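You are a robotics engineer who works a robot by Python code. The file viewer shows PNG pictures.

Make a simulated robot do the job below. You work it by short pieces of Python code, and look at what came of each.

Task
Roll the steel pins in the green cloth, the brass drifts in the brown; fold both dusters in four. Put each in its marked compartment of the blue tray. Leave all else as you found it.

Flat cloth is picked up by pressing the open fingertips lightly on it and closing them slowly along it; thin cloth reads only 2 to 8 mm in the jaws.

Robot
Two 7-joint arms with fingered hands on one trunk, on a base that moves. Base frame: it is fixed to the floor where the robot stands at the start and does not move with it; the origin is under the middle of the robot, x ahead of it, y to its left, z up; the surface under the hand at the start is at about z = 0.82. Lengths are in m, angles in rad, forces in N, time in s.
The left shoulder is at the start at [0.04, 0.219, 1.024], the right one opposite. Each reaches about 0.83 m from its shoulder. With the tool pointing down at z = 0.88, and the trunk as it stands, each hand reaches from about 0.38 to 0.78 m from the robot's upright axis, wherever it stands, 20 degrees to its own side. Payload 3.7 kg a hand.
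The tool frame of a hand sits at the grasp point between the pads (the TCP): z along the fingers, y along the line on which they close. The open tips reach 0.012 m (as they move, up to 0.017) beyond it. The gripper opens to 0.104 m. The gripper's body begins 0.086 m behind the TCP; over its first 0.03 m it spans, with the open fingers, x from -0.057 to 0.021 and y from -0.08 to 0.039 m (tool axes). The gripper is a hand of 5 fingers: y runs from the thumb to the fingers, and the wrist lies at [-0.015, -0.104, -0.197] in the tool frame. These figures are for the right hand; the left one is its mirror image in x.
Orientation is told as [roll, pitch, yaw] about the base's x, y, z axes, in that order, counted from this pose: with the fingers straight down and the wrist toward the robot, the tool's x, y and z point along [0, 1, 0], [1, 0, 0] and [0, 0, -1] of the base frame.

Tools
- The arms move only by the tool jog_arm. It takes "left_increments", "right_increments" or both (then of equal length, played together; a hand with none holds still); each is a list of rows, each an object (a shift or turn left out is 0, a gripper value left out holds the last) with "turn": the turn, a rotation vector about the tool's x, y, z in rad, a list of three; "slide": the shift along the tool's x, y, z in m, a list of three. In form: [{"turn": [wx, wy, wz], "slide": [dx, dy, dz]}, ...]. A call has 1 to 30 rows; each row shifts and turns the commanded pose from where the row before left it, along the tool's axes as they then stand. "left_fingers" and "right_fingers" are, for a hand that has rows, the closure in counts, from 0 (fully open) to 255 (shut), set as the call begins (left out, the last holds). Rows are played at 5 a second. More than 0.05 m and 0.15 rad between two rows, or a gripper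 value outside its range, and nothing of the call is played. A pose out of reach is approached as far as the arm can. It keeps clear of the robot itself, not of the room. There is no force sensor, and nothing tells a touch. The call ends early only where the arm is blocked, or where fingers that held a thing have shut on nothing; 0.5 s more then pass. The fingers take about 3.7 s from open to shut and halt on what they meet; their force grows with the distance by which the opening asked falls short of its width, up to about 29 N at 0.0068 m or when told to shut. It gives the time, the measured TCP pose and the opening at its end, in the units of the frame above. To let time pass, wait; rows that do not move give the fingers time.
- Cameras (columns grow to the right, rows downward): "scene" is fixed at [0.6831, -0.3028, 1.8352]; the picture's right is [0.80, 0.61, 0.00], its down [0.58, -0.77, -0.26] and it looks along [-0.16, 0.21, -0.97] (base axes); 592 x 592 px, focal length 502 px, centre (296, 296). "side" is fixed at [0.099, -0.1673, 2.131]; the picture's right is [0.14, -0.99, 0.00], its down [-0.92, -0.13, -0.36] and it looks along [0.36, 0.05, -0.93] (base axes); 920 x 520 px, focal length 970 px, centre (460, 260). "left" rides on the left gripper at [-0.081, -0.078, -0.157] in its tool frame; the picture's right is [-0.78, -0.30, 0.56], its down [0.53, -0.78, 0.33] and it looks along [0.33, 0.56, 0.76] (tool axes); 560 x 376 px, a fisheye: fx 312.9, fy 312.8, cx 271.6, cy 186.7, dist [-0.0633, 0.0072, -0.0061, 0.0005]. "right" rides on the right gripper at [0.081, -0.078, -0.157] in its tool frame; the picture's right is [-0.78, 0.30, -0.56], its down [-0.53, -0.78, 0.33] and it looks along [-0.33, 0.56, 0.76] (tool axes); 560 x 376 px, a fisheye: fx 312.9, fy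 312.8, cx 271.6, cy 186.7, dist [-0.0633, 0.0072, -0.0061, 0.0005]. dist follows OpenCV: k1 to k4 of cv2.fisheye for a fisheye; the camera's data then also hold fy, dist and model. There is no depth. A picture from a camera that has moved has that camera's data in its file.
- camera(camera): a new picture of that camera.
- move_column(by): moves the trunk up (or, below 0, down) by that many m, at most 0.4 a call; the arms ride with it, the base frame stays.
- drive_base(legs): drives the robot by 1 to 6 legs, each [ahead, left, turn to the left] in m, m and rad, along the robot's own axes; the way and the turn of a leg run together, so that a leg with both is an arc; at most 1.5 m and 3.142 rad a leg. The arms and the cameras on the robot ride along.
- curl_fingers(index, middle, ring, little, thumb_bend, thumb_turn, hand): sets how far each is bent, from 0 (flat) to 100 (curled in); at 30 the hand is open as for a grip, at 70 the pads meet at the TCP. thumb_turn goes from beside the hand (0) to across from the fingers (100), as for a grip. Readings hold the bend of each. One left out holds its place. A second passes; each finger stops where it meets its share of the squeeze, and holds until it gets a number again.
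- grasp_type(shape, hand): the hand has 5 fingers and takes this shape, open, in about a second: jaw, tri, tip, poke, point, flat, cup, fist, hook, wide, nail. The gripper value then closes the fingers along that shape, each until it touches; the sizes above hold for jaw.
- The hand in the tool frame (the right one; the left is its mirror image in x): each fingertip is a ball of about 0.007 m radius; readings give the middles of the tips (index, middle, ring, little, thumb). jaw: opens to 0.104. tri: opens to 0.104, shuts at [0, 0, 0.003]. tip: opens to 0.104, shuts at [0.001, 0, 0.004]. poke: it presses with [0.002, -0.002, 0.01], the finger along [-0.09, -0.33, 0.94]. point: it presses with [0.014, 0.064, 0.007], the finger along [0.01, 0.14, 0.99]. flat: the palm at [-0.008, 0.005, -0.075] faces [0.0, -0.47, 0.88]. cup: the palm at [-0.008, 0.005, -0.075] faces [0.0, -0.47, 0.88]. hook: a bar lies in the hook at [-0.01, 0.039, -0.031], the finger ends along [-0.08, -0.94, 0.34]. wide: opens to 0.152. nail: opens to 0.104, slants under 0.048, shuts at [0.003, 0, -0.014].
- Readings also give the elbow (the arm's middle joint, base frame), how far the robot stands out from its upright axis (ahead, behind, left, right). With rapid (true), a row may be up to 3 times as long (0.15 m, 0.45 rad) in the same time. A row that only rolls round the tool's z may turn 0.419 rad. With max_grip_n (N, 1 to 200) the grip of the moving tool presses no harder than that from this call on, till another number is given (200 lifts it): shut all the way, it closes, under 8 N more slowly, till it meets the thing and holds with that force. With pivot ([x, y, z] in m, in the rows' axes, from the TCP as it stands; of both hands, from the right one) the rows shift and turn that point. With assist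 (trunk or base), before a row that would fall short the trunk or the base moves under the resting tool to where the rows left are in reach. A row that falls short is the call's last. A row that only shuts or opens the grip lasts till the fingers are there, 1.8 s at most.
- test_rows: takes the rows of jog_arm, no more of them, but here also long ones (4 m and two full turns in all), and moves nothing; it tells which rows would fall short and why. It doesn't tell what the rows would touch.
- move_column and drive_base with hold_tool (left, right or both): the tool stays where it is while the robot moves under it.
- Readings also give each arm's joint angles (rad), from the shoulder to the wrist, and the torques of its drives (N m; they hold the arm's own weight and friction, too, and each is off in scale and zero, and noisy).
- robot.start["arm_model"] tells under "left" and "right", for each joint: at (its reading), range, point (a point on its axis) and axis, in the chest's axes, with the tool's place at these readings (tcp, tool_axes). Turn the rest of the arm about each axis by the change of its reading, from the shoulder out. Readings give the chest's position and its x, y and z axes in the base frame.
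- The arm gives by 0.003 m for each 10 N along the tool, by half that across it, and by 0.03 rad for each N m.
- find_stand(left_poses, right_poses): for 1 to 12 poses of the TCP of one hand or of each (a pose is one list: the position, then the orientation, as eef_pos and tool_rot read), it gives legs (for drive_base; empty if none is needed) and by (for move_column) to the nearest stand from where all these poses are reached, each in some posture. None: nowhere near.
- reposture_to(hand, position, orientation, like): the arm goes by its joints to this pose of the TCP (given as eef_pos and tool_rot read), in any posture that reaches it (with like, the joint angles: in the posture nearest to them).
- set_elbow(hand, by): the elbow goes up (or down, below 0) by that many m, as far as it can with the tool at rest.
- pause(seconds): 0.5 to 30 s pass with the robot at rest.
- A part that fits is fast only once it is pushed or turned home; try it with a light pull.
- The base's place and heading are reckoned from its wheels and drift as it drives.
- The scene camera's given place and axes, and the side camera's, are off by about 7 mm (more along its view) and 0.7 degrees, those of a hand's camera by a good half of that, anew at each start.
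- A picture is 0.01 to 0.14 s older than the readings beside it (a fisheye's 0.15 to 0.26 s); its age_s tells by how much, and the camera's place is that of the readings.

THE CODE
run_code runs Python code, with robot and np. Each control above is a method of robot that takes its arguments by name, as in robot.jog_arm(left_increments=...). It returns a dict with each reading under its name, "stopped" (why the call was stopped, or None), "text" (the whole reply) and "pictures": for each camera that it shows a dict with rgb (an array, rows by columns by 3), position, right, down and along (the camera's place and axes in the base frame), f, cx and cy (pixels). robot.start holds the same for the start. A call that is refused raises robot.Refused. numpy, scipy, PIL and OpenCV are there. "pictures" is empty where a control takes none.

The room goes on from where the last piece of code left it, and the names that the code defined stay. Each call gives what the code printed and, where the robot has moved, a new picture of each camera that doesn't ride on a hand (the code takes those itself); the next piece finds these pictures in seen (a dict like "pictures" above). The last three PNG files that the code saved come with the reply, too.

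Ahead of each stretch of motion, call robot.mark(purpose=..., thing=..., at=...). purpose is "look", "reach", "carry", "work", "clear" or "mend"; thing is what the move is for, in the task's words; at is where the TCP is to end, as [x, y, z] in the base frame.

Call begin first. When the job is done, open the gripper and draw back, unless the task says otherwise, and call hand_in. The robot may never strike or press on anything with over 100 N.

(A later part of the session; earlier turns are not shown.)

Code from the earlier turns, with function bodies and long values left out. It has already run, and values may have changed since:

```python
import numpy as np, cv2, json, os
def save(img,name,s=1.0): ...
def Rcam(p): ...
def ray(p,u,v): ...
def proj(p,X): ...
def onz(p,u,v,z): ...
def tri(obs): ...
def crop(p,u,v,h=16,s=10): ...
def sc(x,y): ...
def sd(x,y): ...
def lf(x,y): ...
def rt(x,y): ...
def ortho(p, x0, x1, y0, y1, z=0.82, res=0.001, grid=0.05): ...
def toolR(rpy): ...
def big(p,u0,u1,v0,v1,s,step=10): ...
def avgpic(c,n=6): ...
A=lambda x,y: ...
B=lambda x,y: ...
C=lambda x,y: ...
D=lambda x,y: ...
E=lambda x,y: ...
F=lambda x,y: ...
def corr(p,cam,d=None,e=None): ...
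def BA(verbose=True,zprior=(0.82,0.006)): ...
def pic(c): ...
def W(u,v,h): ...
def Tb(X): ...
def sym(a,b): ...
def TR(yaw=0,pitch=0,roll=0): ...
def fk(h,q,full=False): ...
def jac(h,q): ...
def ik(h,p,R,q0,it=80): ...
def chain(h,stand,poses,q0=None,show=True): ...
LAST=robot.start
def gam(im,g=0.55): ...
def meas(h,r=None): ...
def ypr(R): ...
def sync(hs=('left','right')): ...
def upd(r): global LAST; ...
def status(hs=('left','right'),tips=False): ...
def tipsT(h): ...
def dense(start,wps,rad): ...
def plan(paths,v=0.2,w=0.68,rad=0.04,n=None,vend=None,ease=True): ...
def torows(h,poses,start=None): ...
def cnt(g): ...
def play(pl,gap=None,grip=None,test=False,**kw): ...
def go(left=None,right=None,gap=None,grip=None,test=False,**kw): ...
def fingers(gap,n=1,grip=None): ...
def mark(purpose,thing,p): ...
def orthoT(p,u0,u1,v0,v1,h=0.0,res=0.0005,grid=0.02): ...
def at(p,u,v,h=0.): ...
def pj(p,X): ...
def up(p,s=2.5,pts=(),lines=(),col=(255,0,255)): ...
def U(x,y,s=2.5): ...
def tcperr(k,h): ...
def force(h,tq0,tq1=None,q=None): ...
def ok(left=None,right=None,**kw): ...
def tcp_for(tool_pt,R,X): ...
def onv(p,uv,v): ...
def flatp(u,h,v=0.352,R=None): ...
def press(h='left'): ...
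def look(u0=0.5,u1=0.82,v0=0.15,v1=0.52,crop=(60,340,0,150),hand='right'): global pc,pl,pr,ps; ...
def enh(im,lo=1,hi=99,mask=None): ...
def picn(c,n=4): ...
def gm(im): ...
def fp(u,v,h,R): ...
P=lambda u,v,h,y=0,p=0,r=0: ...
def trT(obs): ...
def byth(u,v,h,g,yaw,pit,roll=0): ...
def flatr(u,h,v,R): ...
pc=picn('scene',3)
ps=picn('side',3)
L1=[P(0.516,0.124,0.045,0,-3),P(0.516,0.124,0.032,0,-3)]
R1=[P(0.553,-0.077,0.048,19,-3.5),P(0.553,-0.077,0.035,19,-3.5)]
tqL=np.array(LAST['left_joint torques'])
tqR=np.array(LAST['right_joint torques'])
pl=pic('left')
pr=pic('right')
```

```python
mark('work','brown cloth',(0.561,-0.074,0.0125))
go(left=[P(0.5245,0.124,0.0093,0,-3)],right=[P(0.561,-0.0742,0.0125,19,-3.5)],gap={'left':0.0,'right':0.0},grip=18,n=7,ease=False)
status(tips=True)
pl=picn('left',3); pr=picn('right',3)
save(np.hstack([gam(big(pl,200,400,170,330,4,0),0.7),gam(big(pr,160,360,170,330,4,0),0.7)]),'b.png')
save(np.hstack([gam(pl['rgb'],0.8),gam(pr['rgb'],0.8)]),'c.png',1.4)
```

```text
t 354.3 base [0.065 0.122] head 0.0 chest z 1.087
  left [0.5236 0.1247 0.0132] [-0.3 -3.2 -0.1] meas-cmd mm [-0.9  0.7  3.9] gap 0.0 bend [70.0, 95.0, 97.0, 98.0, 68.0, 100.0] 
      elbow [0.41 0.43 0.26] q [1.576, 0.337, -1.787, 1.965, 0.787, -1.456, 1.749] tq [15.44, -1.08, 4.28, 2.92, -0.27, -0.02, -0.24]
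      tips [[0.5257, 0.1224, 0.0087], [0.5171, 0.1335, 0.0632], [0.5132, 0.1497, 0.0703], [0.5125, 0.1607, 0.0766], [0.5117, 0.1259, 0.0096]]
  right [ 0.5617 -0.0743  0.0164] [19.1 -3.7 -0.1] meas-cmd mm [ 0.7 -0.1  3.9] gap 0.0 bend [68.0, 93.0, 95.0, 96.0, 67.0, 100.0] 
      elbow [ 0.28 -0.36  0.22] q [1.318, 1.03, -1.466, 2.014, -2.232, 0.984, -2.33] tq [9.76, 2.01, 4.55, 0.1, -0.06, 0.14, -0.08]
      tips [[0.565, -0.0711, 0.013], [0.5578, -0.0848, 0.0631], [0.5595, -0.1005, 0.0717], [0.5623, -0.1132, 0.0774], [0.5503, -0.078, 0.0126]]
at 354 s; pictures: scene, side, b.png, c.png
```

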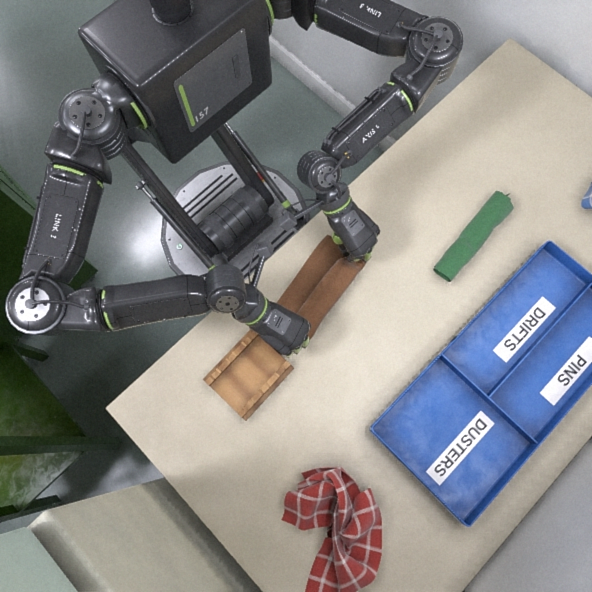

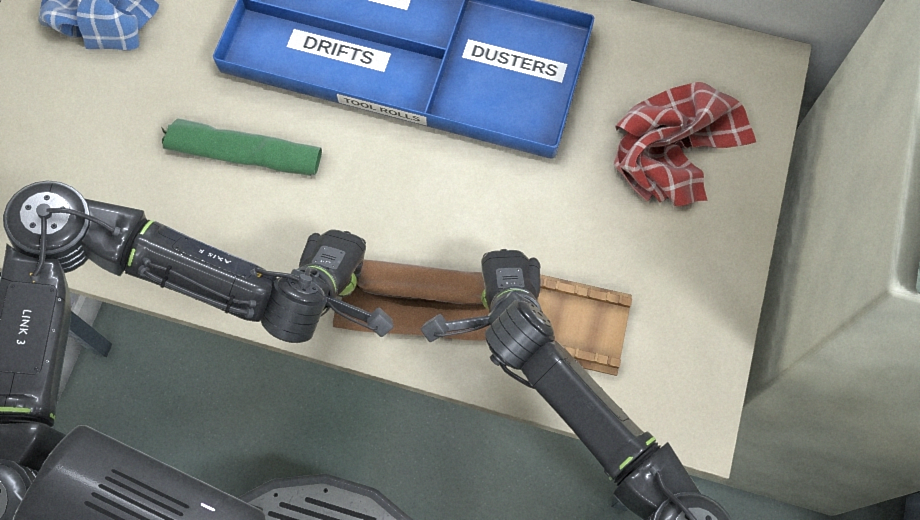

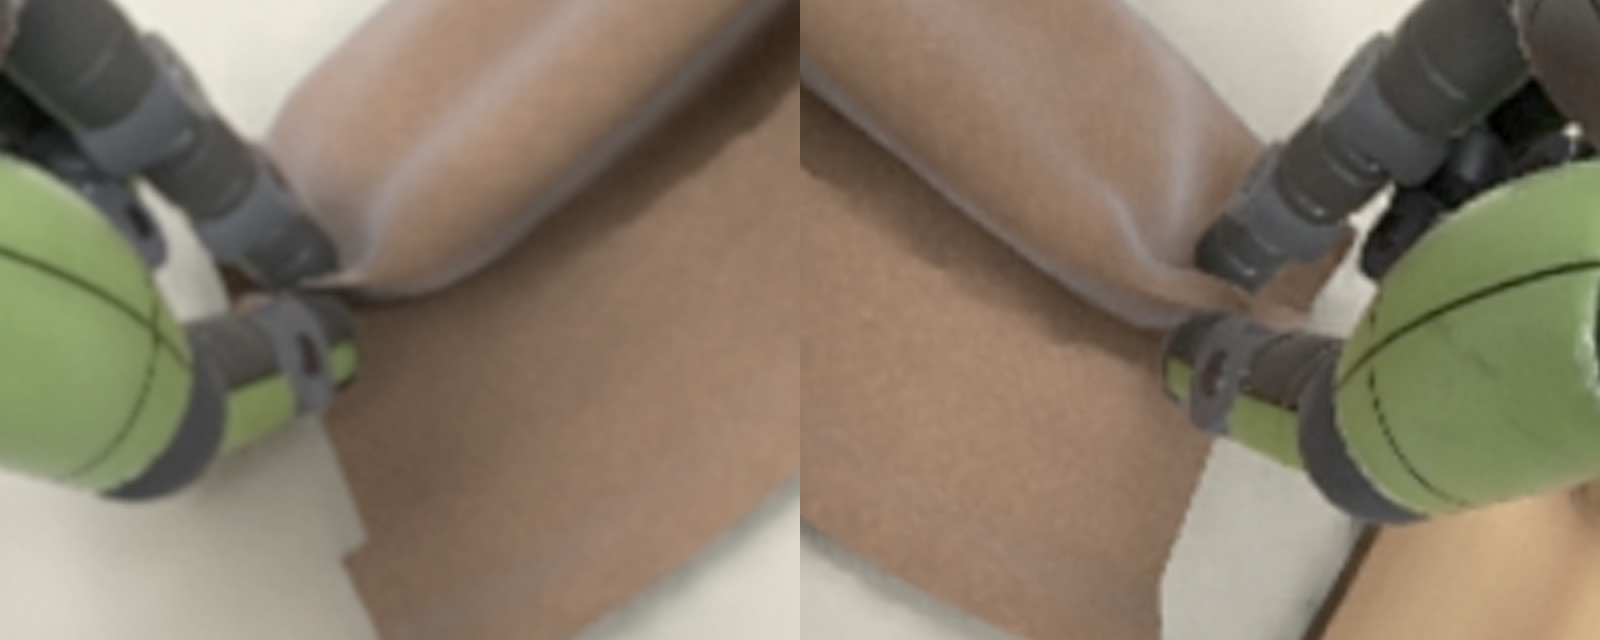

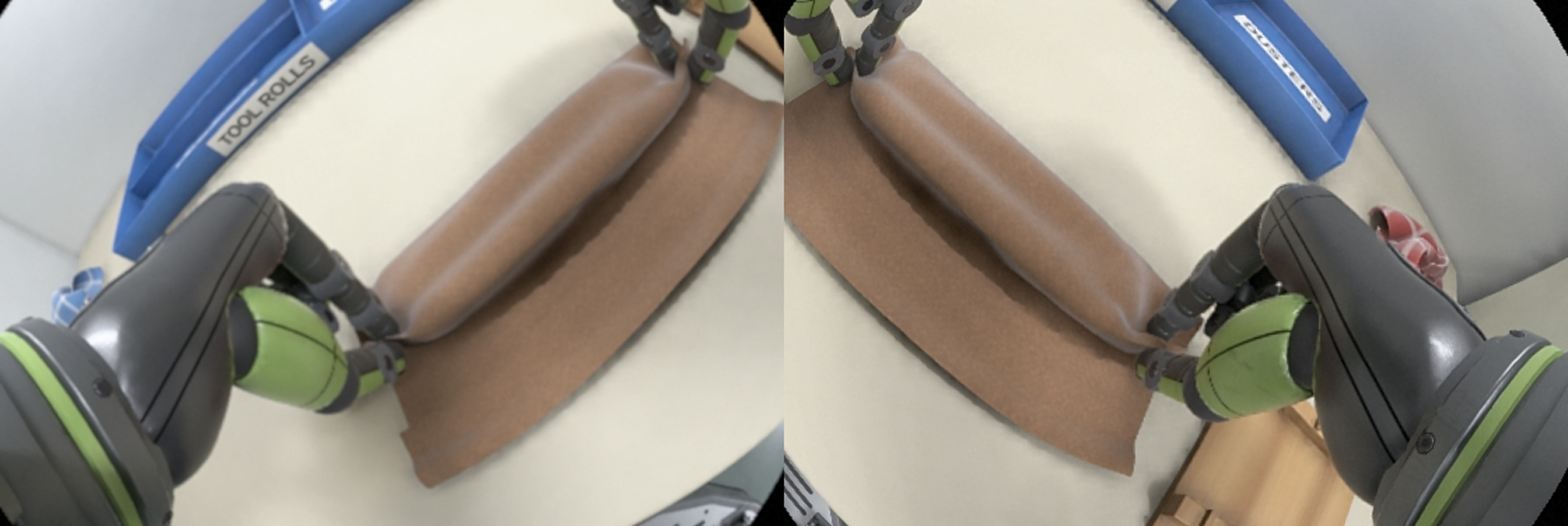

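```python
mark('carry','brown cloth',(0.572,-0.069,0.045))
go(left=[P(0.528,0.123,0.022,-2,-2),P(0.538,0.121,0.042,-3,0)],right=[P(0.5645,-0.072,0.025,20,-2),P(0.573,-0.067,0.045,21,0)],v=0.03,rad=0.01)
status(tips=True); print(np.round(force('left',tqL),1),np.round(force('right',tqR),1))
pc=pic('scene'); ps=pic('side'); pl=picn('left',3); pr=picn('right',3)
save(np.hstack([gam(big(pc,240,390,220,370,5,0),0.7),gam(big(ps,320,550,220,370,5,0),0.7)]),'b.png')
save(np.hstack([gam(pl['rgb'],0.7),gam(pr['rgb'],0.7)]),'c.png',1.4)
```

```text
t 356.1 base [0.065 0.122] head 0.0 chest z 1.094
  left [0.5372 0.1223 0.0426] [-3.   0.  -0.2] meas-cmd mm [-0.8  1.3  0.6] gap 0.0 bend [70.0, 100.0, 100.0, 100.0, 68.0, 100.0] 
      elbow [0.41 0.43 0.29] q [1.616, 0.354, -1.73, 1.908, 0.908, -1.405, 1.607] tq [20.12, -0.03, 7.58, 2.98, -0.97, 0.07, -0.17]
      tips [[0.5402, 0.1195, 0.0386], [0.5364, 0.1314, 0.1015], [0.5347, 0.1469, 0.1074], [0.5345, 0.1597, 0.1139], [0.5269, 0.123, 0.0395]]
  right [ 0.5731 -0.067   0.0451] [20.8  0.1  0. ] meas-cmd mm [ 0.1 -0.   0.1] gap 0.0 bend [68.0, 100.0, 100.0, 100.0, 69.0, 100.0] 
      elbow [ 0.3  -0.35  0.24] q [1.393, 0.965, -1.447, 1.936, -2.073, 1.066, -2.442] tq [13.25, 2.24, 7.47, 0.25, -0.53, -0.6, 0.02]
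      tips [[0.5762, -0.0635, 0.0411], [0.574, -0.075, 0.1049], [0.5775, -0.0922, 0.1103], [0.5809, -0.1045, 0.1168], [0.5646, -0.0718, 0.0418]]
[ 3.3 -3.7 -3.9] [-0.   1.  -1.7]
at 356 s; pictures: scene, side, b.png, c.png
```

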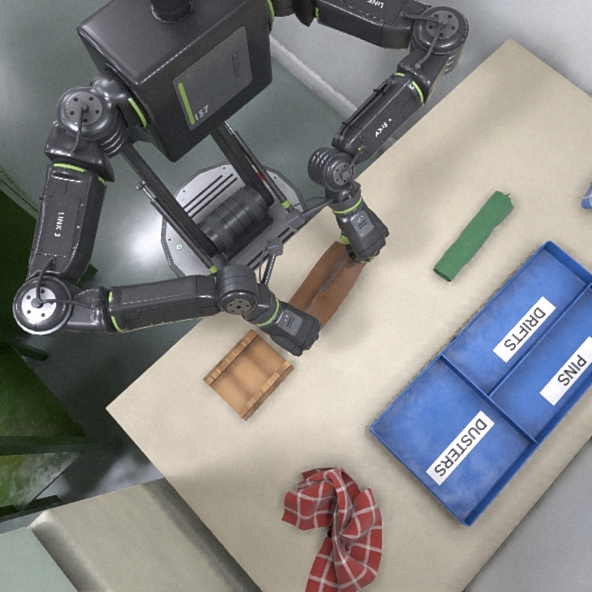

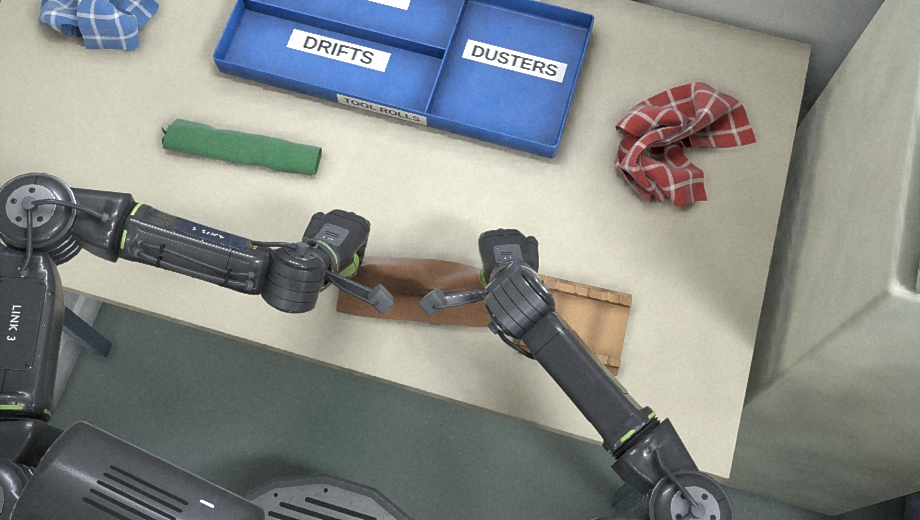

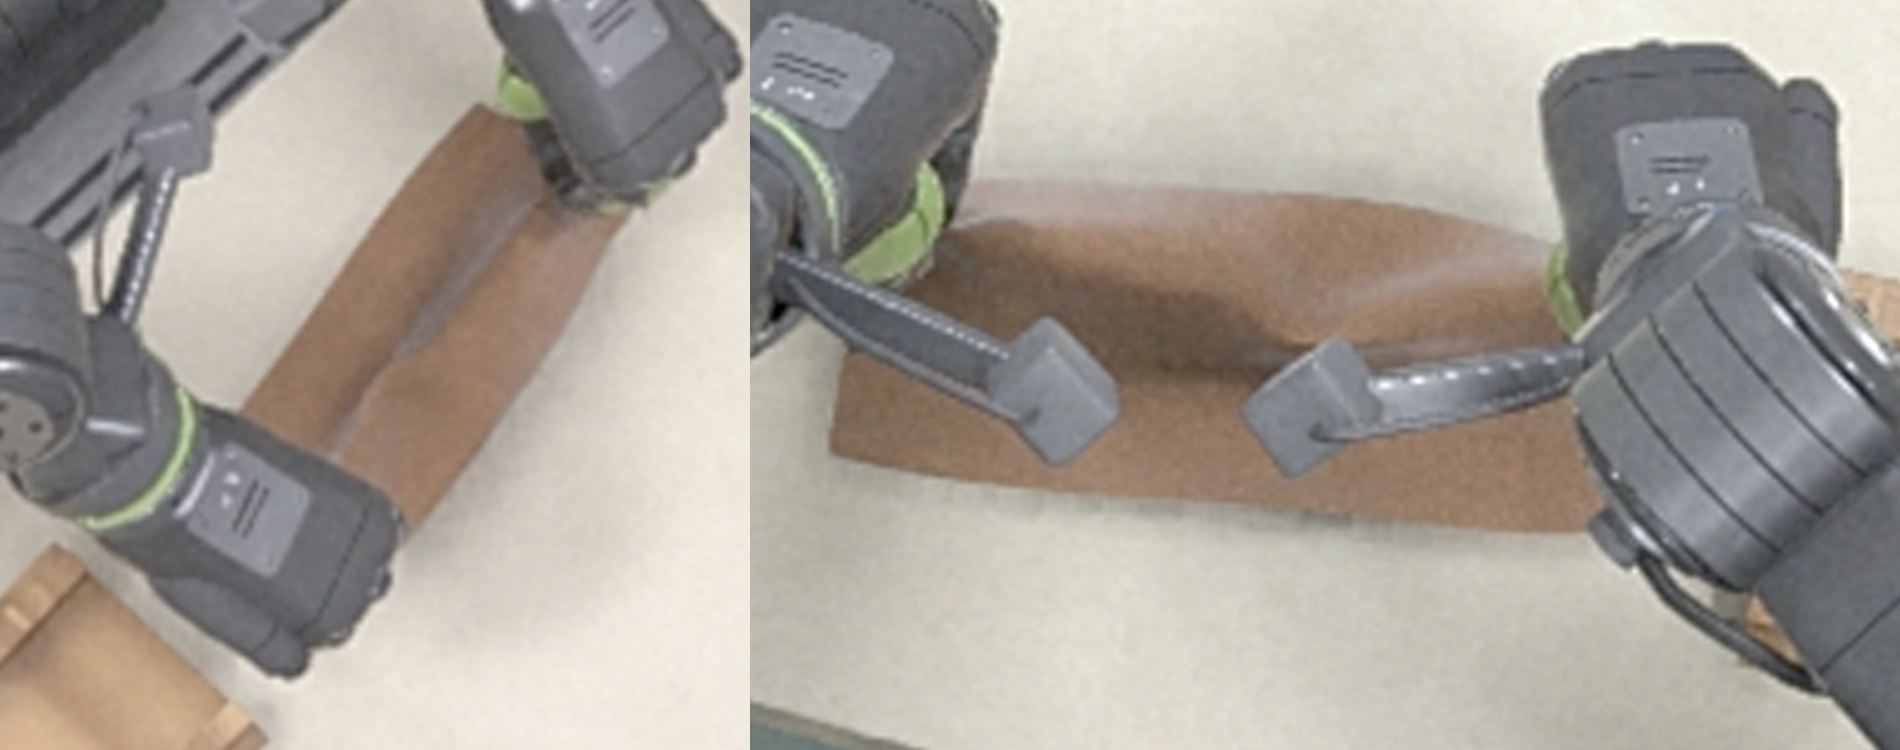

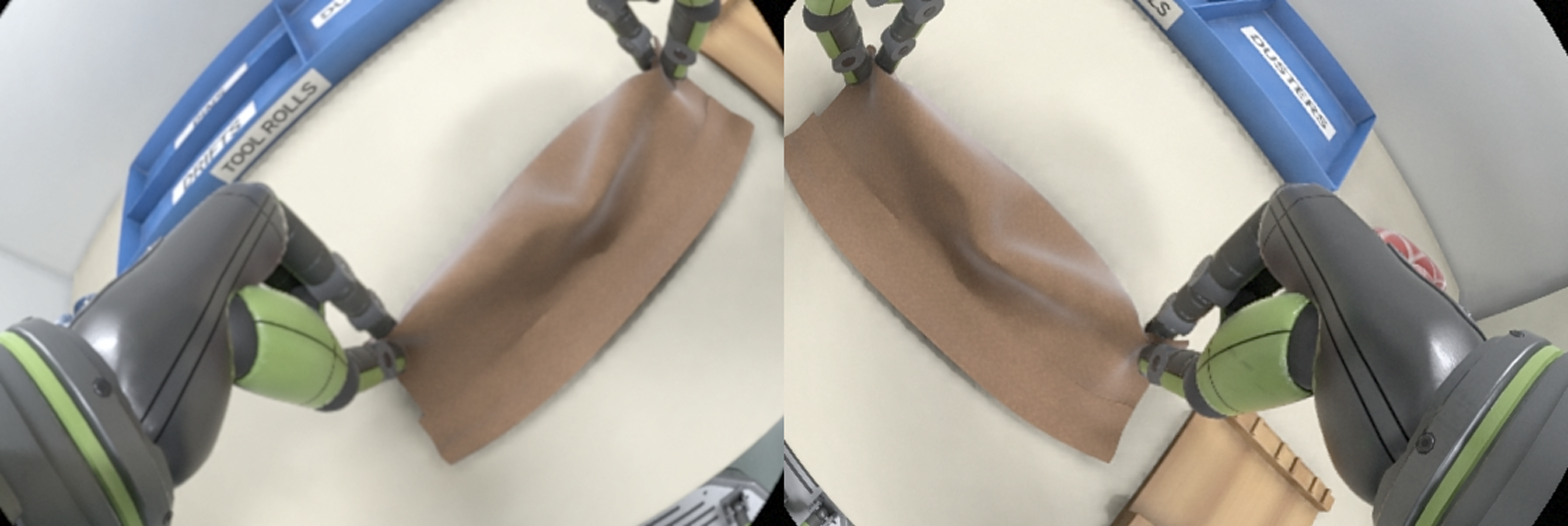

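```python
pc0,ps0=picn('scene',3),picn('side',3)
go(left=[P(0.543,0.119,0.058,-3,0)],right=[P(0.577,-0.064,0.061,21,0)],v=0.03)
status(tips=True); print(np.round(force('left',tqL),1),np.round(force('right',tqR),1))
pc=picn('scene',3); ps=picn('side',3); pl=picn('left',3); pr=picn('right',3)
save(np.vstack([np.hstack([gam(orthoT(p,0.47,0.63,-0.12,0.16,h=0.006,res=0.0004,grid=0.02),0.7) for p in pp]) for pp in ((ps0,pc0),(ps,pc))]),'b.png')
save(np.hstack([gam(pl['rgb'],0.7),gam(pr['rgb'],0.7)]),'c.png',1.4)
```

```text
t 357.2 base [0.065 0.122] head 0.0 chest z 1.094
  left [0.5422 0.1207 0.0573] [-3.   0.  -0.2] meas-cmd mm [-0.8  1.7 -0.7] gap 0.0 bend [70.0, 100.0, 100.0, 100.0, 69.0, 100.0] 
      elbow [0.41 0.43 0.29] q [1.637, 0.349, -1.705, 1.89, 0.941, -1.415, 1.58] tq [21.95, -0.97, 7.74, 1.75, -1.03, 0.21, -0.21]
      tips [[0.5453, 0.1178, 0.0533], [0.5415, 0.1298, 0.1162], [0.5398, 0.1453, 0.1221], [0.5396, 0.1581, 0.1286], [0.5314, 0.1218, 0.0546]]
  right [ 0.5772 -0.065   0.0608] [20.8  0.1  0. ] meas-cmd mm [ 0.2 -1.  -0.2] gap 0.0 bend [68.0, 100.0, 100.0, 100.0, 69.0, 100.0] 
      elbow [ 0.3  -0.34  0.25] q [1.422, 0.953, -1.429, 1.925, -2.039, 1.096, -2.456] tq [14.03, 1.11, 7.92, -0.14, -0.64, -0.65, 0.03]
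      tips [[0.5802, -0.0615, 0.0568], [0.578, -0.073, 0.1206], [0.5826, -0.0895, 0.1267], [0.5855, -0.1018, 0.1316], [0.5686, -0.0699, 0.0575]]
[ 0.2 -1.6 -4.5] [-2.8 -0.9 -1.6]
at 357 s; pictures: scene, side, b.png, c.png
```

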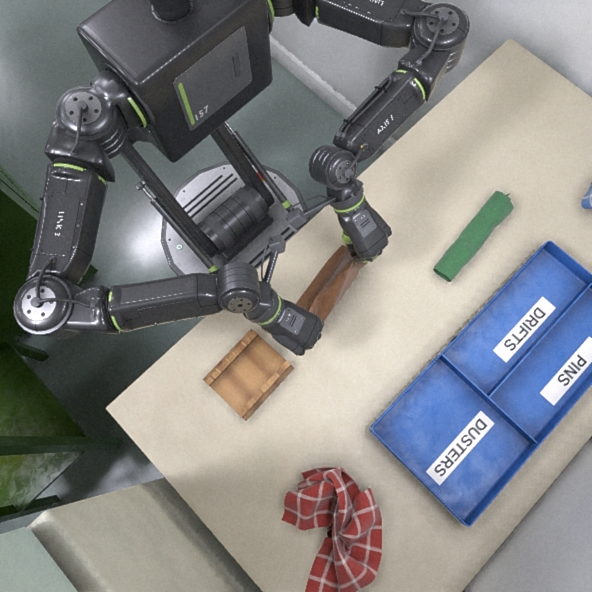

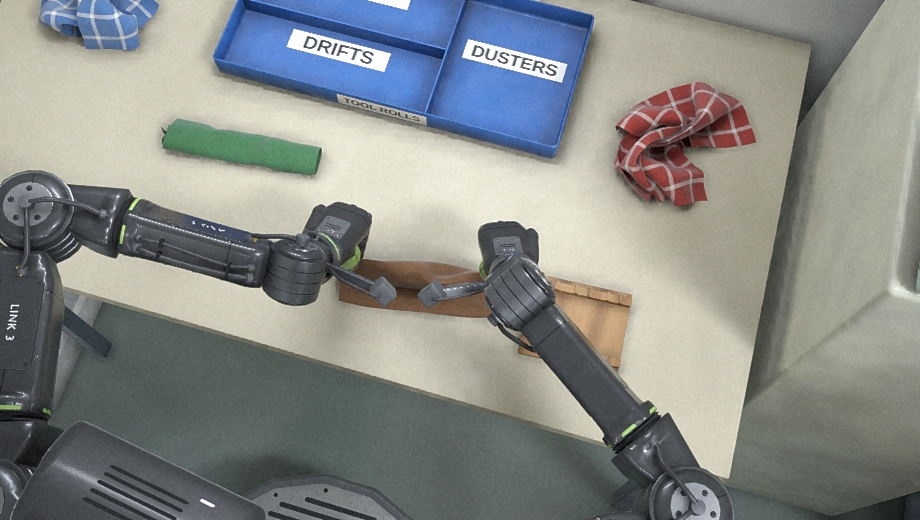

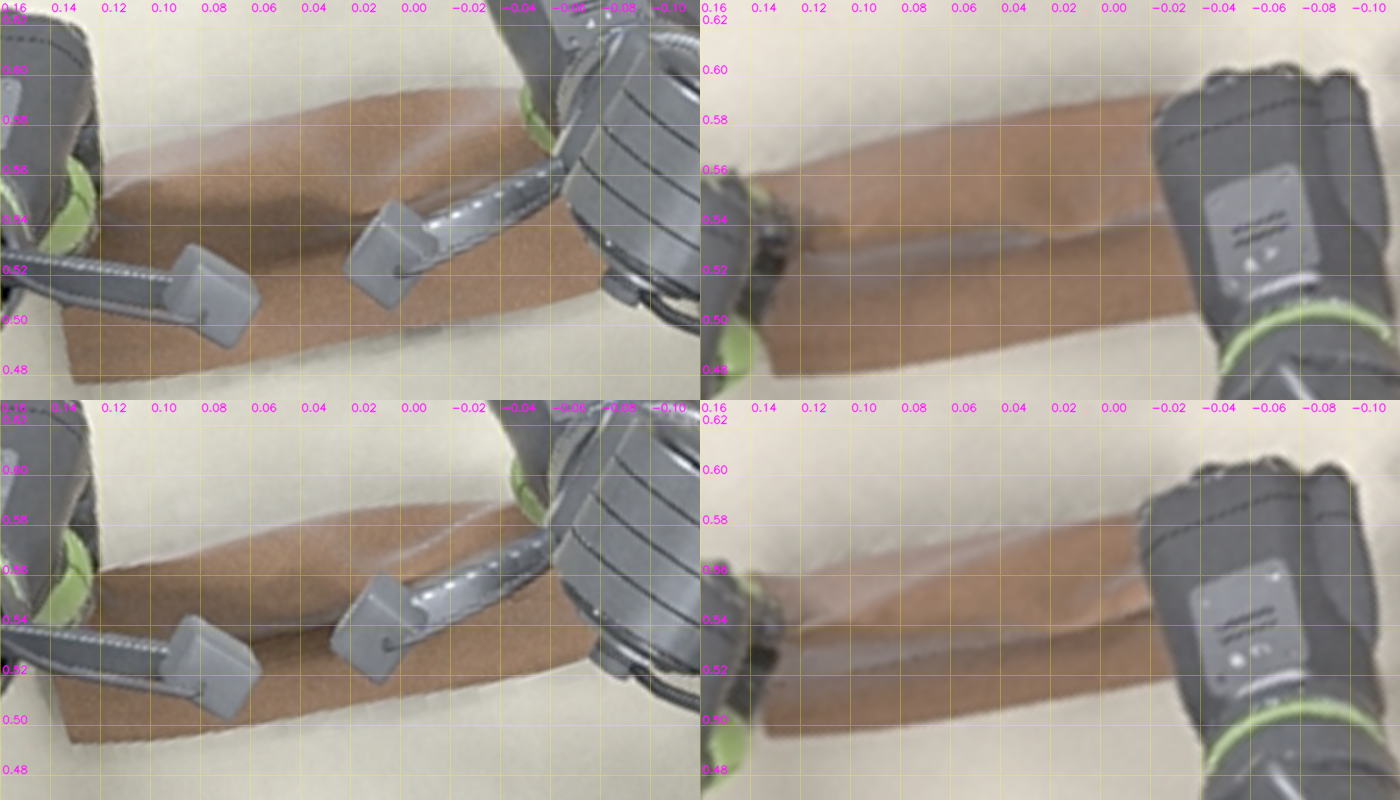

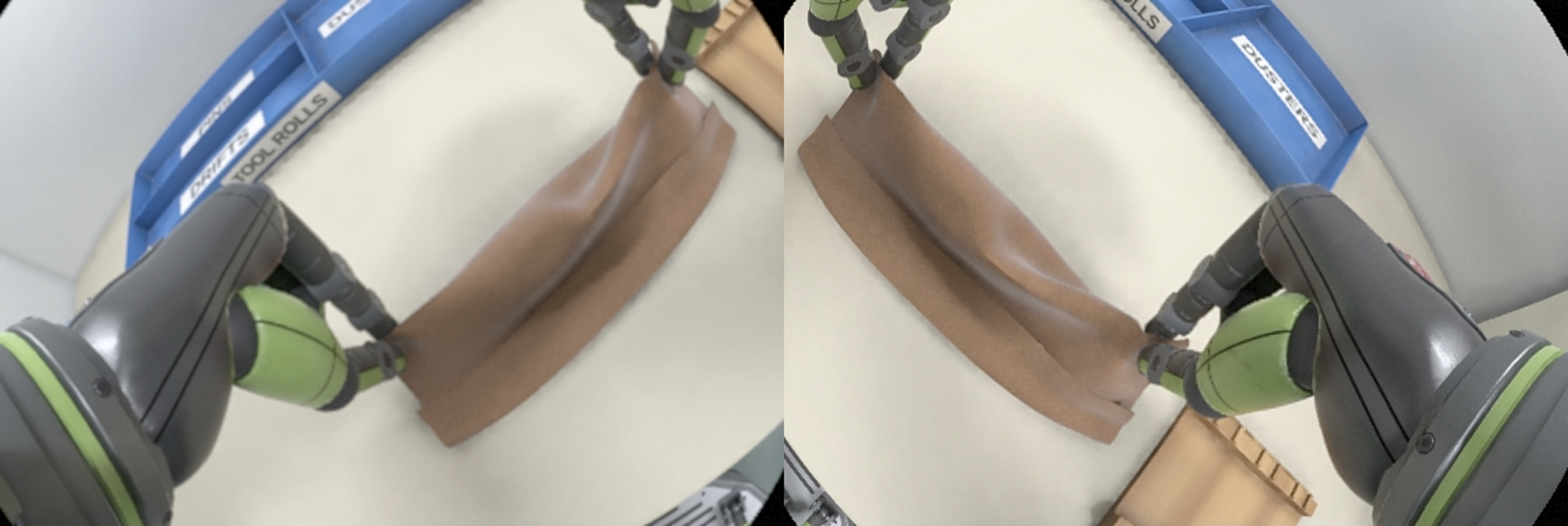

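```python
pc0,ps0=pc,ps
go(left=[P(0.573,0.124,0.064,-3,0)],right=[P(0.607,-0.059,0.067,21,0)],v=0.04)
status(tips=True); print(np.round(force('left',tqL),1),np.round(force('right',tqR),1))
pc=picn('scene',3); ps=picn('side',3); pl=picn('left',3); pr=picn('right',3)
save(np.vstack([np.hstack([gam(orthoT(p,0.48,0.66,-0.12,0.16,h=0.006,res=0.0004,grid=0.02),0.7) for p in pp]) for pp in ((ps0,pc0),(ps,pc))]),'b.png')
save(np.hstack([gam(pl['rgb'],0.7),gam(pr['rgb'],0.7)]),'c.png',1.4)
```

```text
t 358.4 base [0.065 0.122] head 0.0 chest z 1.092
  left [0.5725 0.1254 0.0632] [-3.   0.  -0.2] meas-cmd mm [-0.5  1.4 -0.8] gap 0.0 bend [70.0, 100.0, 100.0, 100.0, 69.0, 100.0] 
      elbow [0.41 0.43 0.3 ] q [1.656, 0.351, -1.707, 1.789, 0.976, -1.354, 1.492] tq [21.66, -0.38, 8.0, 2.29, -1.09, 0.23, -0.18]
      tips [[0.5755, 0.1225, 0.0592], [0.5717, 0.1345, 0.1221], [0.57, 0.15, 0.128], [0.5698, 0.1628, 0.1345], [0.5616, 0.1265, 0.0605]]
  right [ 0.6073 -0.059   0.0666] [20.8  0.2  0. ] meas-cmd mm [ 0.3 -0.  -0.4] gap 0.0 bend [68.0, 100.0, 100.0, 100.0, 69.0, 100.0] 
      elbow [ 0.32 -0.33  0.25] q [1.442, 0.878, -1.421, 1.798, -2.002, 1.096, -2.517] tq [16.05, 1.56, 8.44, 0.22, -0.68, -0.65, 0.04]
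      tips [[0.6103, -0.0555, 0.0626], [0.6081, -0.0671, 0.1264], [0.6127, -0.0835, 0.1325], [0.6157, -0.0959, 0.1374], [0.5987, -0.0639, 0.0633]]
[ 2.  -2.7 -5.2] [-0.6  0.3 -5.5]
at 359 s; pictures: scene, side, b.png, c.png
```

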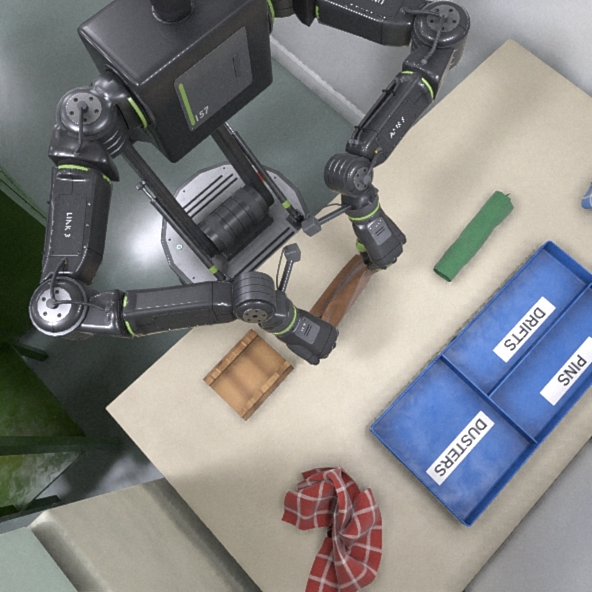

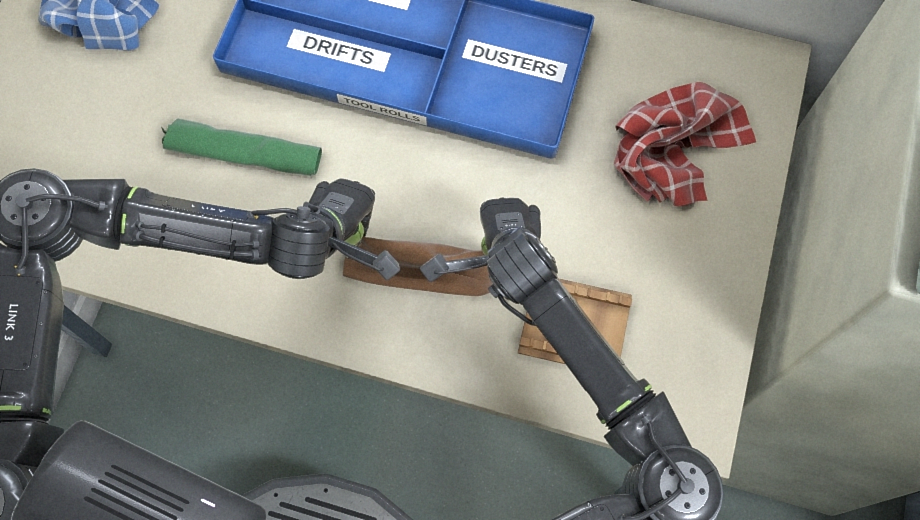

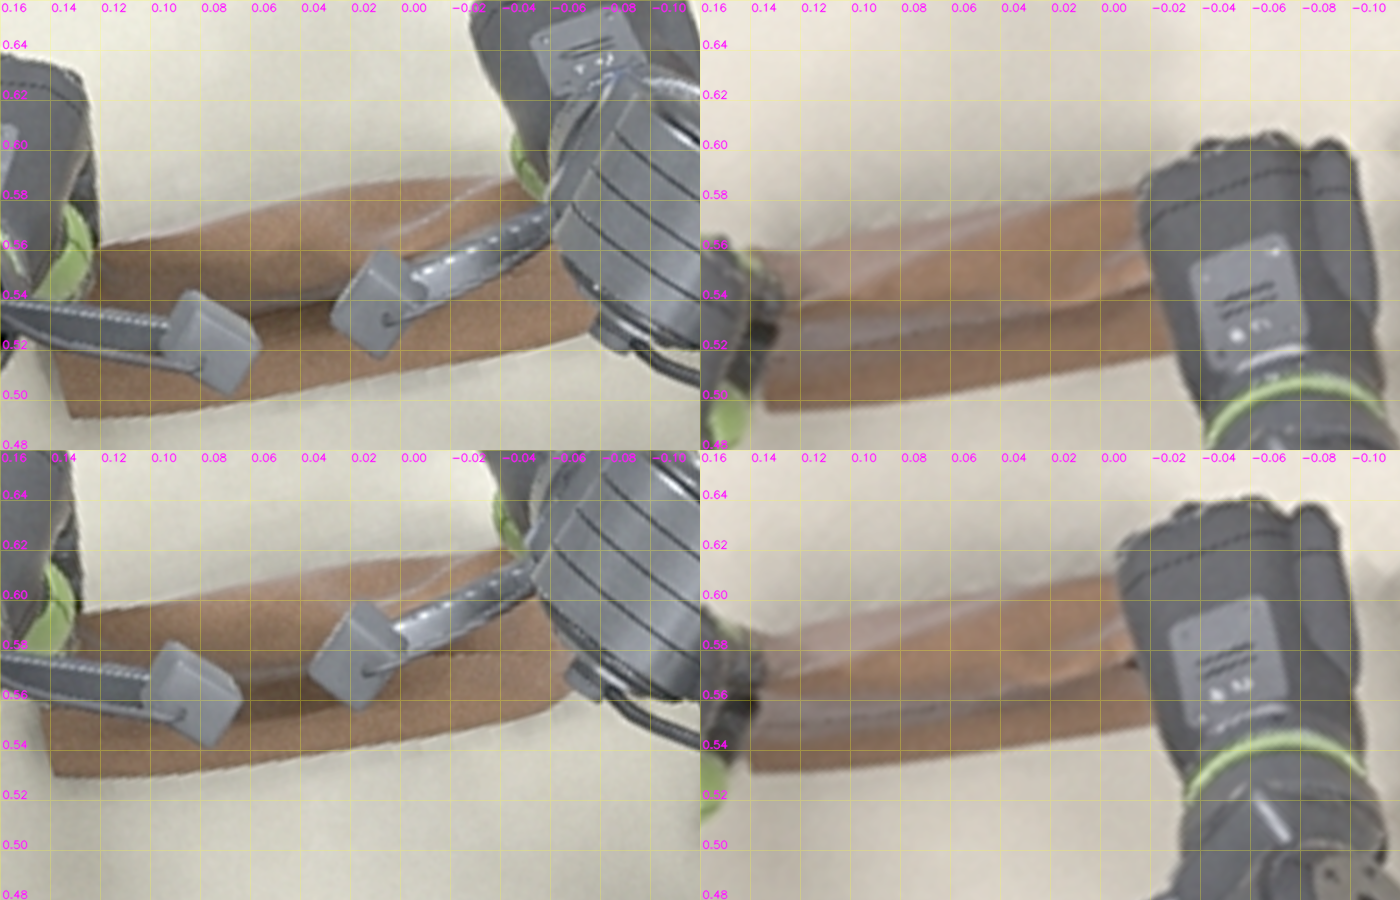

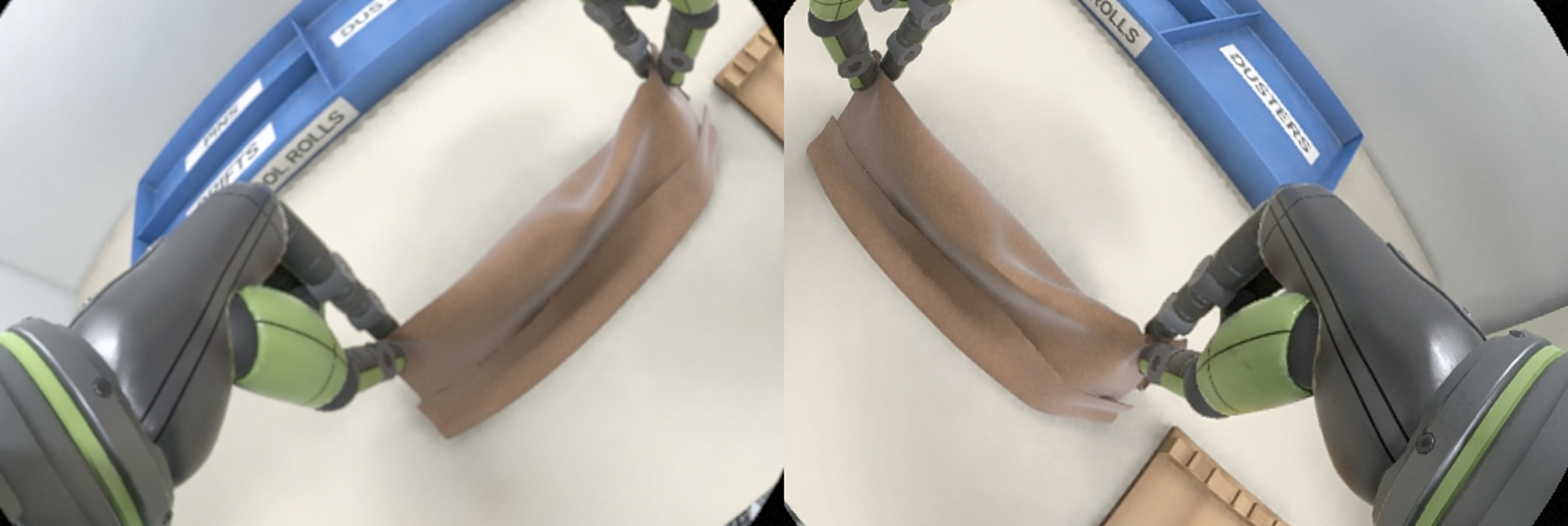

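```python
for st in [(0.26,0.267,1.09),(0.27,0.31,1.09)]:
    print('== stand',st)
    chain('right',st,[P(st[0]+0.55,st[1]-0.092,0.135,12),P(0.895,0.175,0.11,12),P(0.84,0.175,0.065,12),P(0.875,0.175,0.025,12,-8),P(0.80,0.21,0.1,12),P(0.688,0.25,0.014,14),P(0.80,0.21,0.1,12),P(0.98,0.168,0.1,10),P(0.98,0.168,0.025,10)])
    chain('left',st,[P(st[0]+0.55,st[1]+0.092,0.135,-12),P(0.895,0.36,0.11,-12),P(0.84,0.36,0.065,-12),P(0.875,0.36,0.025,-12,-8),P(0.80,0.41,0.1,-12),P(0.672,0.452,0.012,-6),P(0.80,0.41,0.1,-12),P(0.98,0.366,0.1,-10),P(0.98,0.366,0.025,-10)])
```

```text
== stand (0.26, 0.267, 1.09)
   right [0.81  0.175 0.135] err 0.000 margin 0.78 [ 1.77  0.61 -1.64  1.73 -1.94  1.21 -2.14] elbow [ 0.57 -0.12  0.32]
   right [0.895 0.175 0.11 ] err 0.000 margin 0.64 [ 1.73  0.45 -1.72  1.32 -1.84  1.03 -2.36] elbow [ 0.59 -0.07  0.32]
   right [0.84  0.175 0.065] err 0.000 margin 0.80 [ 1.68  0.56 -1.76  1.61 -2.02  1.04 -2.13] elbow [ 0.58 -0.1   0.3 ]
   right [0.875 0.175 0.025] err 0.000 margin 0.59 [ 1.58  0.54 -1.8   1.55 -2.27  0.88 -2.01] elbow [ 0.58 -0.1   0.27]
   right [0.8  0.21 0.1 ] err 0.000 margin 0.76 [ 1.76  0.52 -1.74  1.75 -2.    1.16 -1.99] elbow [ 0.58 -0.09  0.32]
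   right [0.688 0.25  0.014] err 0.000 margin 0.41 [ 1.63  0.46 -1.84  2.1  -2.32  1.28 -1.56] elbow [ 0.59 -0.07  0.28]
   right [0.8  0.21 0.1 ] err 0.000 margin 0.76 [ 1.77  0.52 -1.74  1.75 -2.    1.15 -1.99] elbow [ 0.58 -0.09  0.32]
   right [0.98  0.168 0.1  ] err 0.000 margin 0.26 [ 1.65  0.18 -1.67  0.68 -1.69  0.97 -2.74] elbow [0.61 0.01 0.29]
   right [0.98  0.168 0.025] err 0.000 margin 0.29 [ 1.53  0.17 -1.72  0.67 -1.73  0.84 -2.71] elbow [0.61 0.01 0.26]
   left [0.81  0.359 0.135] err 0.000 margin 0.75 [ 1.71  0.6  -1.56  1.73  1.17 -1.26  0.99] elbow [0.57 0.65 0.31]
   left [0.895 0.36  0.11 ] err 0.000 margin 0.84 [ 1.6   0.45 -1.49  1.32  1.16 -1.16  0.73] elbow [0.59 0.61 0.28]
   left [0.84  0.36  0.065] err 0.000 margin 0.81 [ 1.49  0.56 -1.49  1.61  1.01 -1.19  0.92] elbow [0.58 0.64 0.25]
   left [0.875 0.36  0.025] err 0.000 margin 0.95 [ 1.34  0.55 -1.44  1.55  0.76 -1.05  0.95] elbow [0.57 0.64 0.21]
   left [0.8  0.41 0.1 ] err 0.000 margin 0.69 [ 1.51  0.76 -1.41  1.82  1.07 -1.28  0.9 ] elbow [0.54 0.69 0.26]
   left [0.672 0.452 0.012] err 0.000 margin 0.18 [ 1.27  1.05 -1.49  2.33  0.73 -1.32  1.26] elbow [0.47 0.75 0.22]
   left [0.8  0.41 0.1 ] err 0.000 margin 0.69 [ 1.52  0.76 -1.42  1.82  1.07 -1.27  0.9 ] elbow [0.54 0.69 0.26]
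   left [0.98  0.366 0.1  ] err 0.000 margin 0.57 [ 1.55  0.17 -1.36  0.68  1.17 -1.08  0.37] elbow [0.61 0.52 0.27]
   left [0.98  0.366 0.025] err 0.000 margin 0.56 [ 1.41  0.16 -1.34  0.66  1.09 -0.96  0.38] elbow [0.61 0.52 0.23]
== stand (0.27, 0.31, 1.09)
   right [0.82  0.218 0.135] err 0.000 margin 0.78 [ 1.77  0.61 -1.64  1.73 -1.94  1.21 -2.14] elbow [ 0.58 -0.07  0.32]
   right [0.895 0.175 0.11 ] err 0.000 margin 0.60 [ 1.74  0.57 -1.72  1.41 -1.84  1.03 -2.4 ] elbow [ 0.58 -0.06  0.31]
   right [0.84  0.175 0.065] err 0.000 margin 0.82 [ 1.68  0.69 -1.75  1.69 -2.02  1.03 -2.18] elbow [ 0.56 -0.09  0.3 ]
   right [0.875 0.175 0.025] err 0.000 margin 0.59 [ 1.57  0.67 -1.78  1.63 -2.27  0.86 -2.07] elbow [ 0.57 -0.09  0.27]
   right [0.8  0.21 0.1 ] err 0.000 margin 0.67 [ 1.75  0.66 -1.72  1.84 -2.01  1.15 -2.04] elbow [ 0.57 -0.09  0.32]
   right [0.688 0.25  0.014] err 0.000 margin 0.31 [ 1.57  0.62 -1.8   2.21 -2.36  1.29 -1.63] elbow [ 0.58 -0.08  0.27]
   right [0.8  0.21 0.1 ] err 0.000 margin 0.67 [ 1.75  0.66 -1.72  1.84 -2.01  1.15 -2.04] elbow [ 0.57 -0.09  0.32]
   right [0.98  0.168 0.1  ] err 0.000 margin 0.27 [ 1.66  0.33 -1.68  0.84 -1.69  0.96 -2.73] elbow [0.61 0.01 0.3 ]
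   right [0.98  0.168 0.025] err 0.000 margin 0.31 [ 1.55  0.32 -1.74  0.83 -1.74  0.83 -2.69] elbow [0.62 0.01 0.26]
   left [0.82  0.402 0.135] err 0.000 margin 0.75 [ 1.71  0.6  -1.56  1.73  1.17 -1.26  0.99] elbow [0.58 0.69 0.31]
   left [0.895 0.36  0.11 ] err 0.000 margin 0.76 [ 1.61  0.36 -1.51  1.32  1.13 -1.19  0.82] elbow [0.61 0.62 0.28]
   left [0.84  0.36  0.065] err 0.000 margin 0.78 [ 1.51  0.46 -1.52  1.61  0.98 -1.23  1.02] elbow [0.6  0.65 0.25]
   left [0.875 0.36  0.025] err 0.000 margin 0.86 [ 1.36  0.45 -1.47  1.55  0.72 -1.1   1.04] elbow [0.6  0.65 0.21]
   left [0.8  0.41 0.1 ] err 0.000 margin 0.68 [ 1.55  0.66 -1.46  1.84  1.04 -1.31  1.02] elbow [0.57 0.71 0.27]
   left [0.672 0.452 0.012] err 0.000 margin 0.16 [ 1.35  0.9  -1.58  2.35  0.71 -1.41  1.41] elbow [0.52 0.77 0.22]
   left [0.8  0.41 0.1 ] err 0.000 margin 0.68 [ 1.57  0.66 -1.49  1.84  1.05 -1.29  1.03] elbow [0.57 0.71 0.27]
   left [0.98  0.366 0.1  ] err 0.000 margin 0.51 [ 1.56  0.1  -1.4   0.7   1.16 -1.08  0.47] elbow [0.63 0.54 0.27]
   left [0.98  0.366 0.025] err 0.000 margin 0.50 [ 1.42  0.1  -1.38  0.68  1.06 -0.98  0.49] elbow [0.62 0.54 0.23]
at 359 s; pictures: none, as the robot has not moved
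```

```python
mark('carry','brown cloth',(0.605,0.055,0.135))
L1=[P(0.583,0.145,0.10,-5,0),P(0.605,0.241,0.132,-12,0)]
R1=[P(0.611,-0.039,0.103,19,0),P(0.605,0.055,0.135,12,0)]
g,t=ok(left=L1,right=R1,v=0.07); print(g)
if g: go(left=L1,right=R1,v=0.07,rad=0.04)
status(tips=True)
pc=pic('scene'); ps=pic('side'); pl=picn('left',3); pr=picn('right',3)
save(np.hstack([gam(pl['rgb'],0.7),gam(pr['rgb'],0.7)]),'c.png',1.4)
```

```text
True
t 361.1 base [0.065 0.122] head 0.0 chest z 1.093
  left [0.6037 0.2443 0.131 ] [-11.9   0.   -0.3] meas-cmd mm [-1.3  3.3 -1. ] gap 0.0 bend [70.0, 100.0, 100.0, 100.0, 69.0, 100.0] 
      elbow [0.35 0.53 0.32] q [1.747, 0.705, -1.614, 1.808, 1.19, -1.213, 0.984] tq [22.55, -1.46, 8.54, 2.38, -0.96, 0.56, -0.15]
      tips [[0.6063, 0.2409, 0.127], [0.6045, 0.2535, 0.1898], [0.6052, 0.2691, 0.1958], [0.607, 0.2817, 0.2022], [0.5927, 0.247, 0.1276]]
  right [0.6044 0.056  0.1342] [11.9  0.  -0.4] meas-cmd mm [-0.6  1.  -0.8] gap 0.0 bend [68.0, 100.0, 100.0, 100.0, 69.0, 100.0] 
      elbow [ 0.38 -0.24  0.28] q [1.595, 0.545, -1.407, 1.752, -2.066, 1.391, -2.135] tq [17.91, 1.22, 8.18, -0.68, -0.84, -0.32, 0.0]
      tips [[0.608, 0.059, 0.1302], [0.6038, 0.0483, 0.1941], [0.6057, 0.0314, 0.2003], [0.6068, 0.0188, 0.2053], [0.5952, 0.0525, 0.1309]]
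at 362 s; pictures: scene, side, c.png
```

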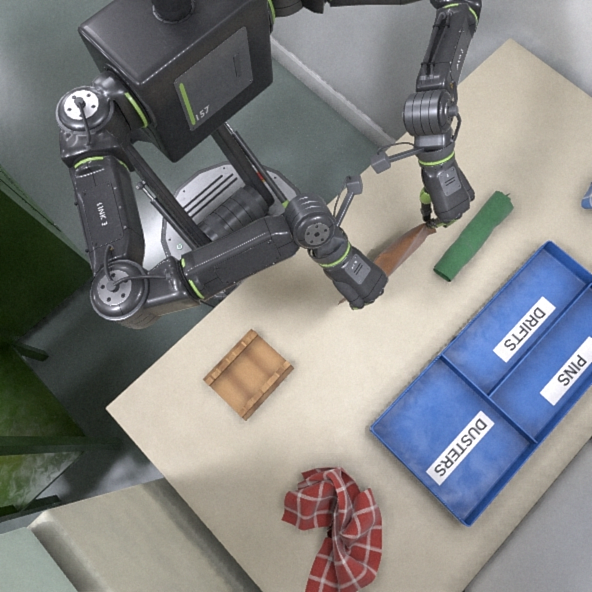

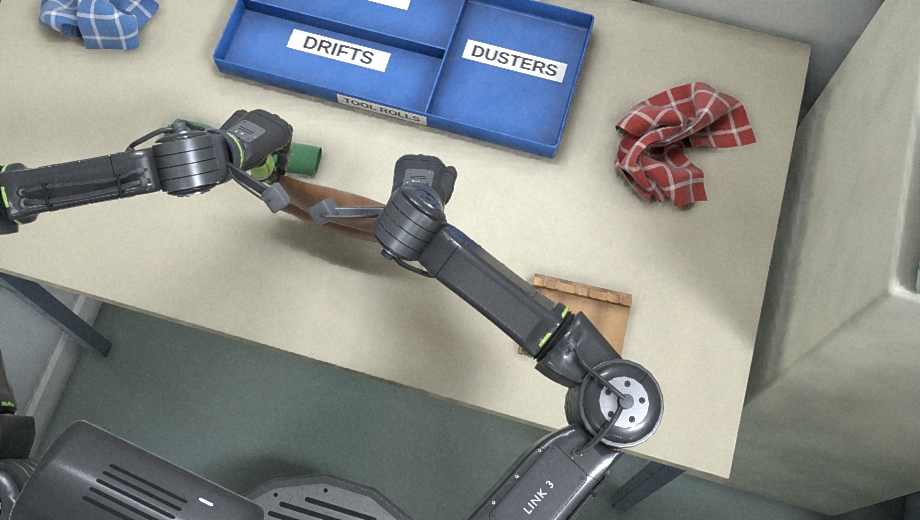

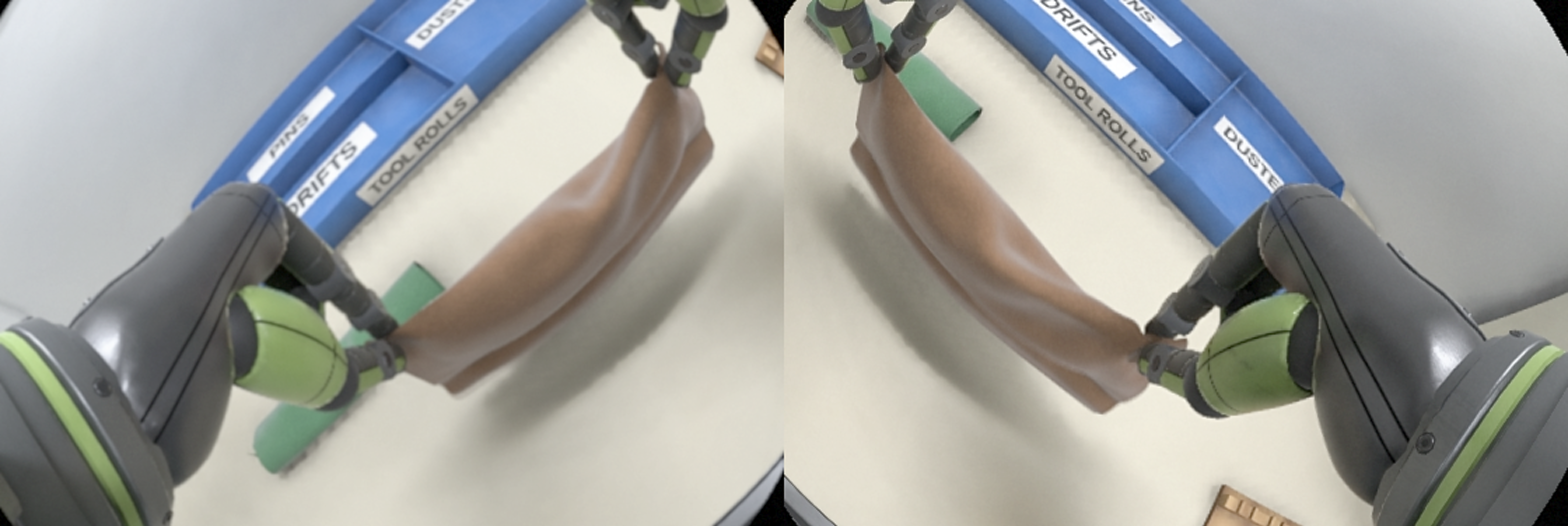

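```python
mark('carry','brown cloth',(0.805,0.173,0.135))
r=robot.drive_base(legs=[[0.20,0.118,0.0]]); upd(r); print(r['stopped']); sync()
status(tips=True)
pc=picn('scene',3); ps=picn('side',3); pl=picn('left',3); pr=picn('right',3)
save(np.hstack([gam(pl['rgb'],0.7),gam(pr['rgb'],0.7)]),'c.png',1.4)
save(np.hstack([orthoT(p,0.76,1.06,0.05,0.48,h=0.04,res=0.0008,grid=0.02) for p in (pl,pr,pc)]),'b.png')
```

```text
None
t 364.0 base [0.27  0.239] head -0.5 chest z 1.093
  left [0.8095 0.3582 0.1309] [-12.1   0.   -0.2] meas-cmd mm [0. 0. 0.] gap 0.0 bend [70.0, 100.0, 100.0, 100.0, 69.0, 100.0] 
      elbow [0.56 0.65 0.32] q [1.747, 0.703, -1.616, 1.81, 1.19, -1.213, 0.986] tq [21.92, -0.93, 8.84, 2.51, -1.04, 0.67, -0.16]
      tips [[0.8121, 0.3549, 0.1269], [0.8102, 0.3673, 0.1898], [0.811, 0.3829, 0.1957], [0.8128, 0.3955, 0.2022], [0.7985, 0.361, 0.1275]]
  right [0.8099 0.1706 0.134 ] [11.7  0.  -0.3] meas-cmd mm [0. 0. 0.] gap 0.0 bend [68.0, 100.0, 100.0, 100.0, 69.0, 100.0] 
      elbow [ 0.59 -0.13  0.28] q [1.593, 0.545, -1.407, 1.752, -2.066, 1.389, -2.136] tq [17.97, 1.21, 8.17, -0.37, -0.91, -0.29, 0.08]
      tips [[0.8135, 0.1736, 0.13], [0.8093, 0.1628, 0.1938], [0.8111, 0.1459, 0.2], [0.8121, 0.1332, 0.205], [0.8019, 0.1676, 0.1311]]
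at 365 s; pictures: scene, side, c.png, b.png
```

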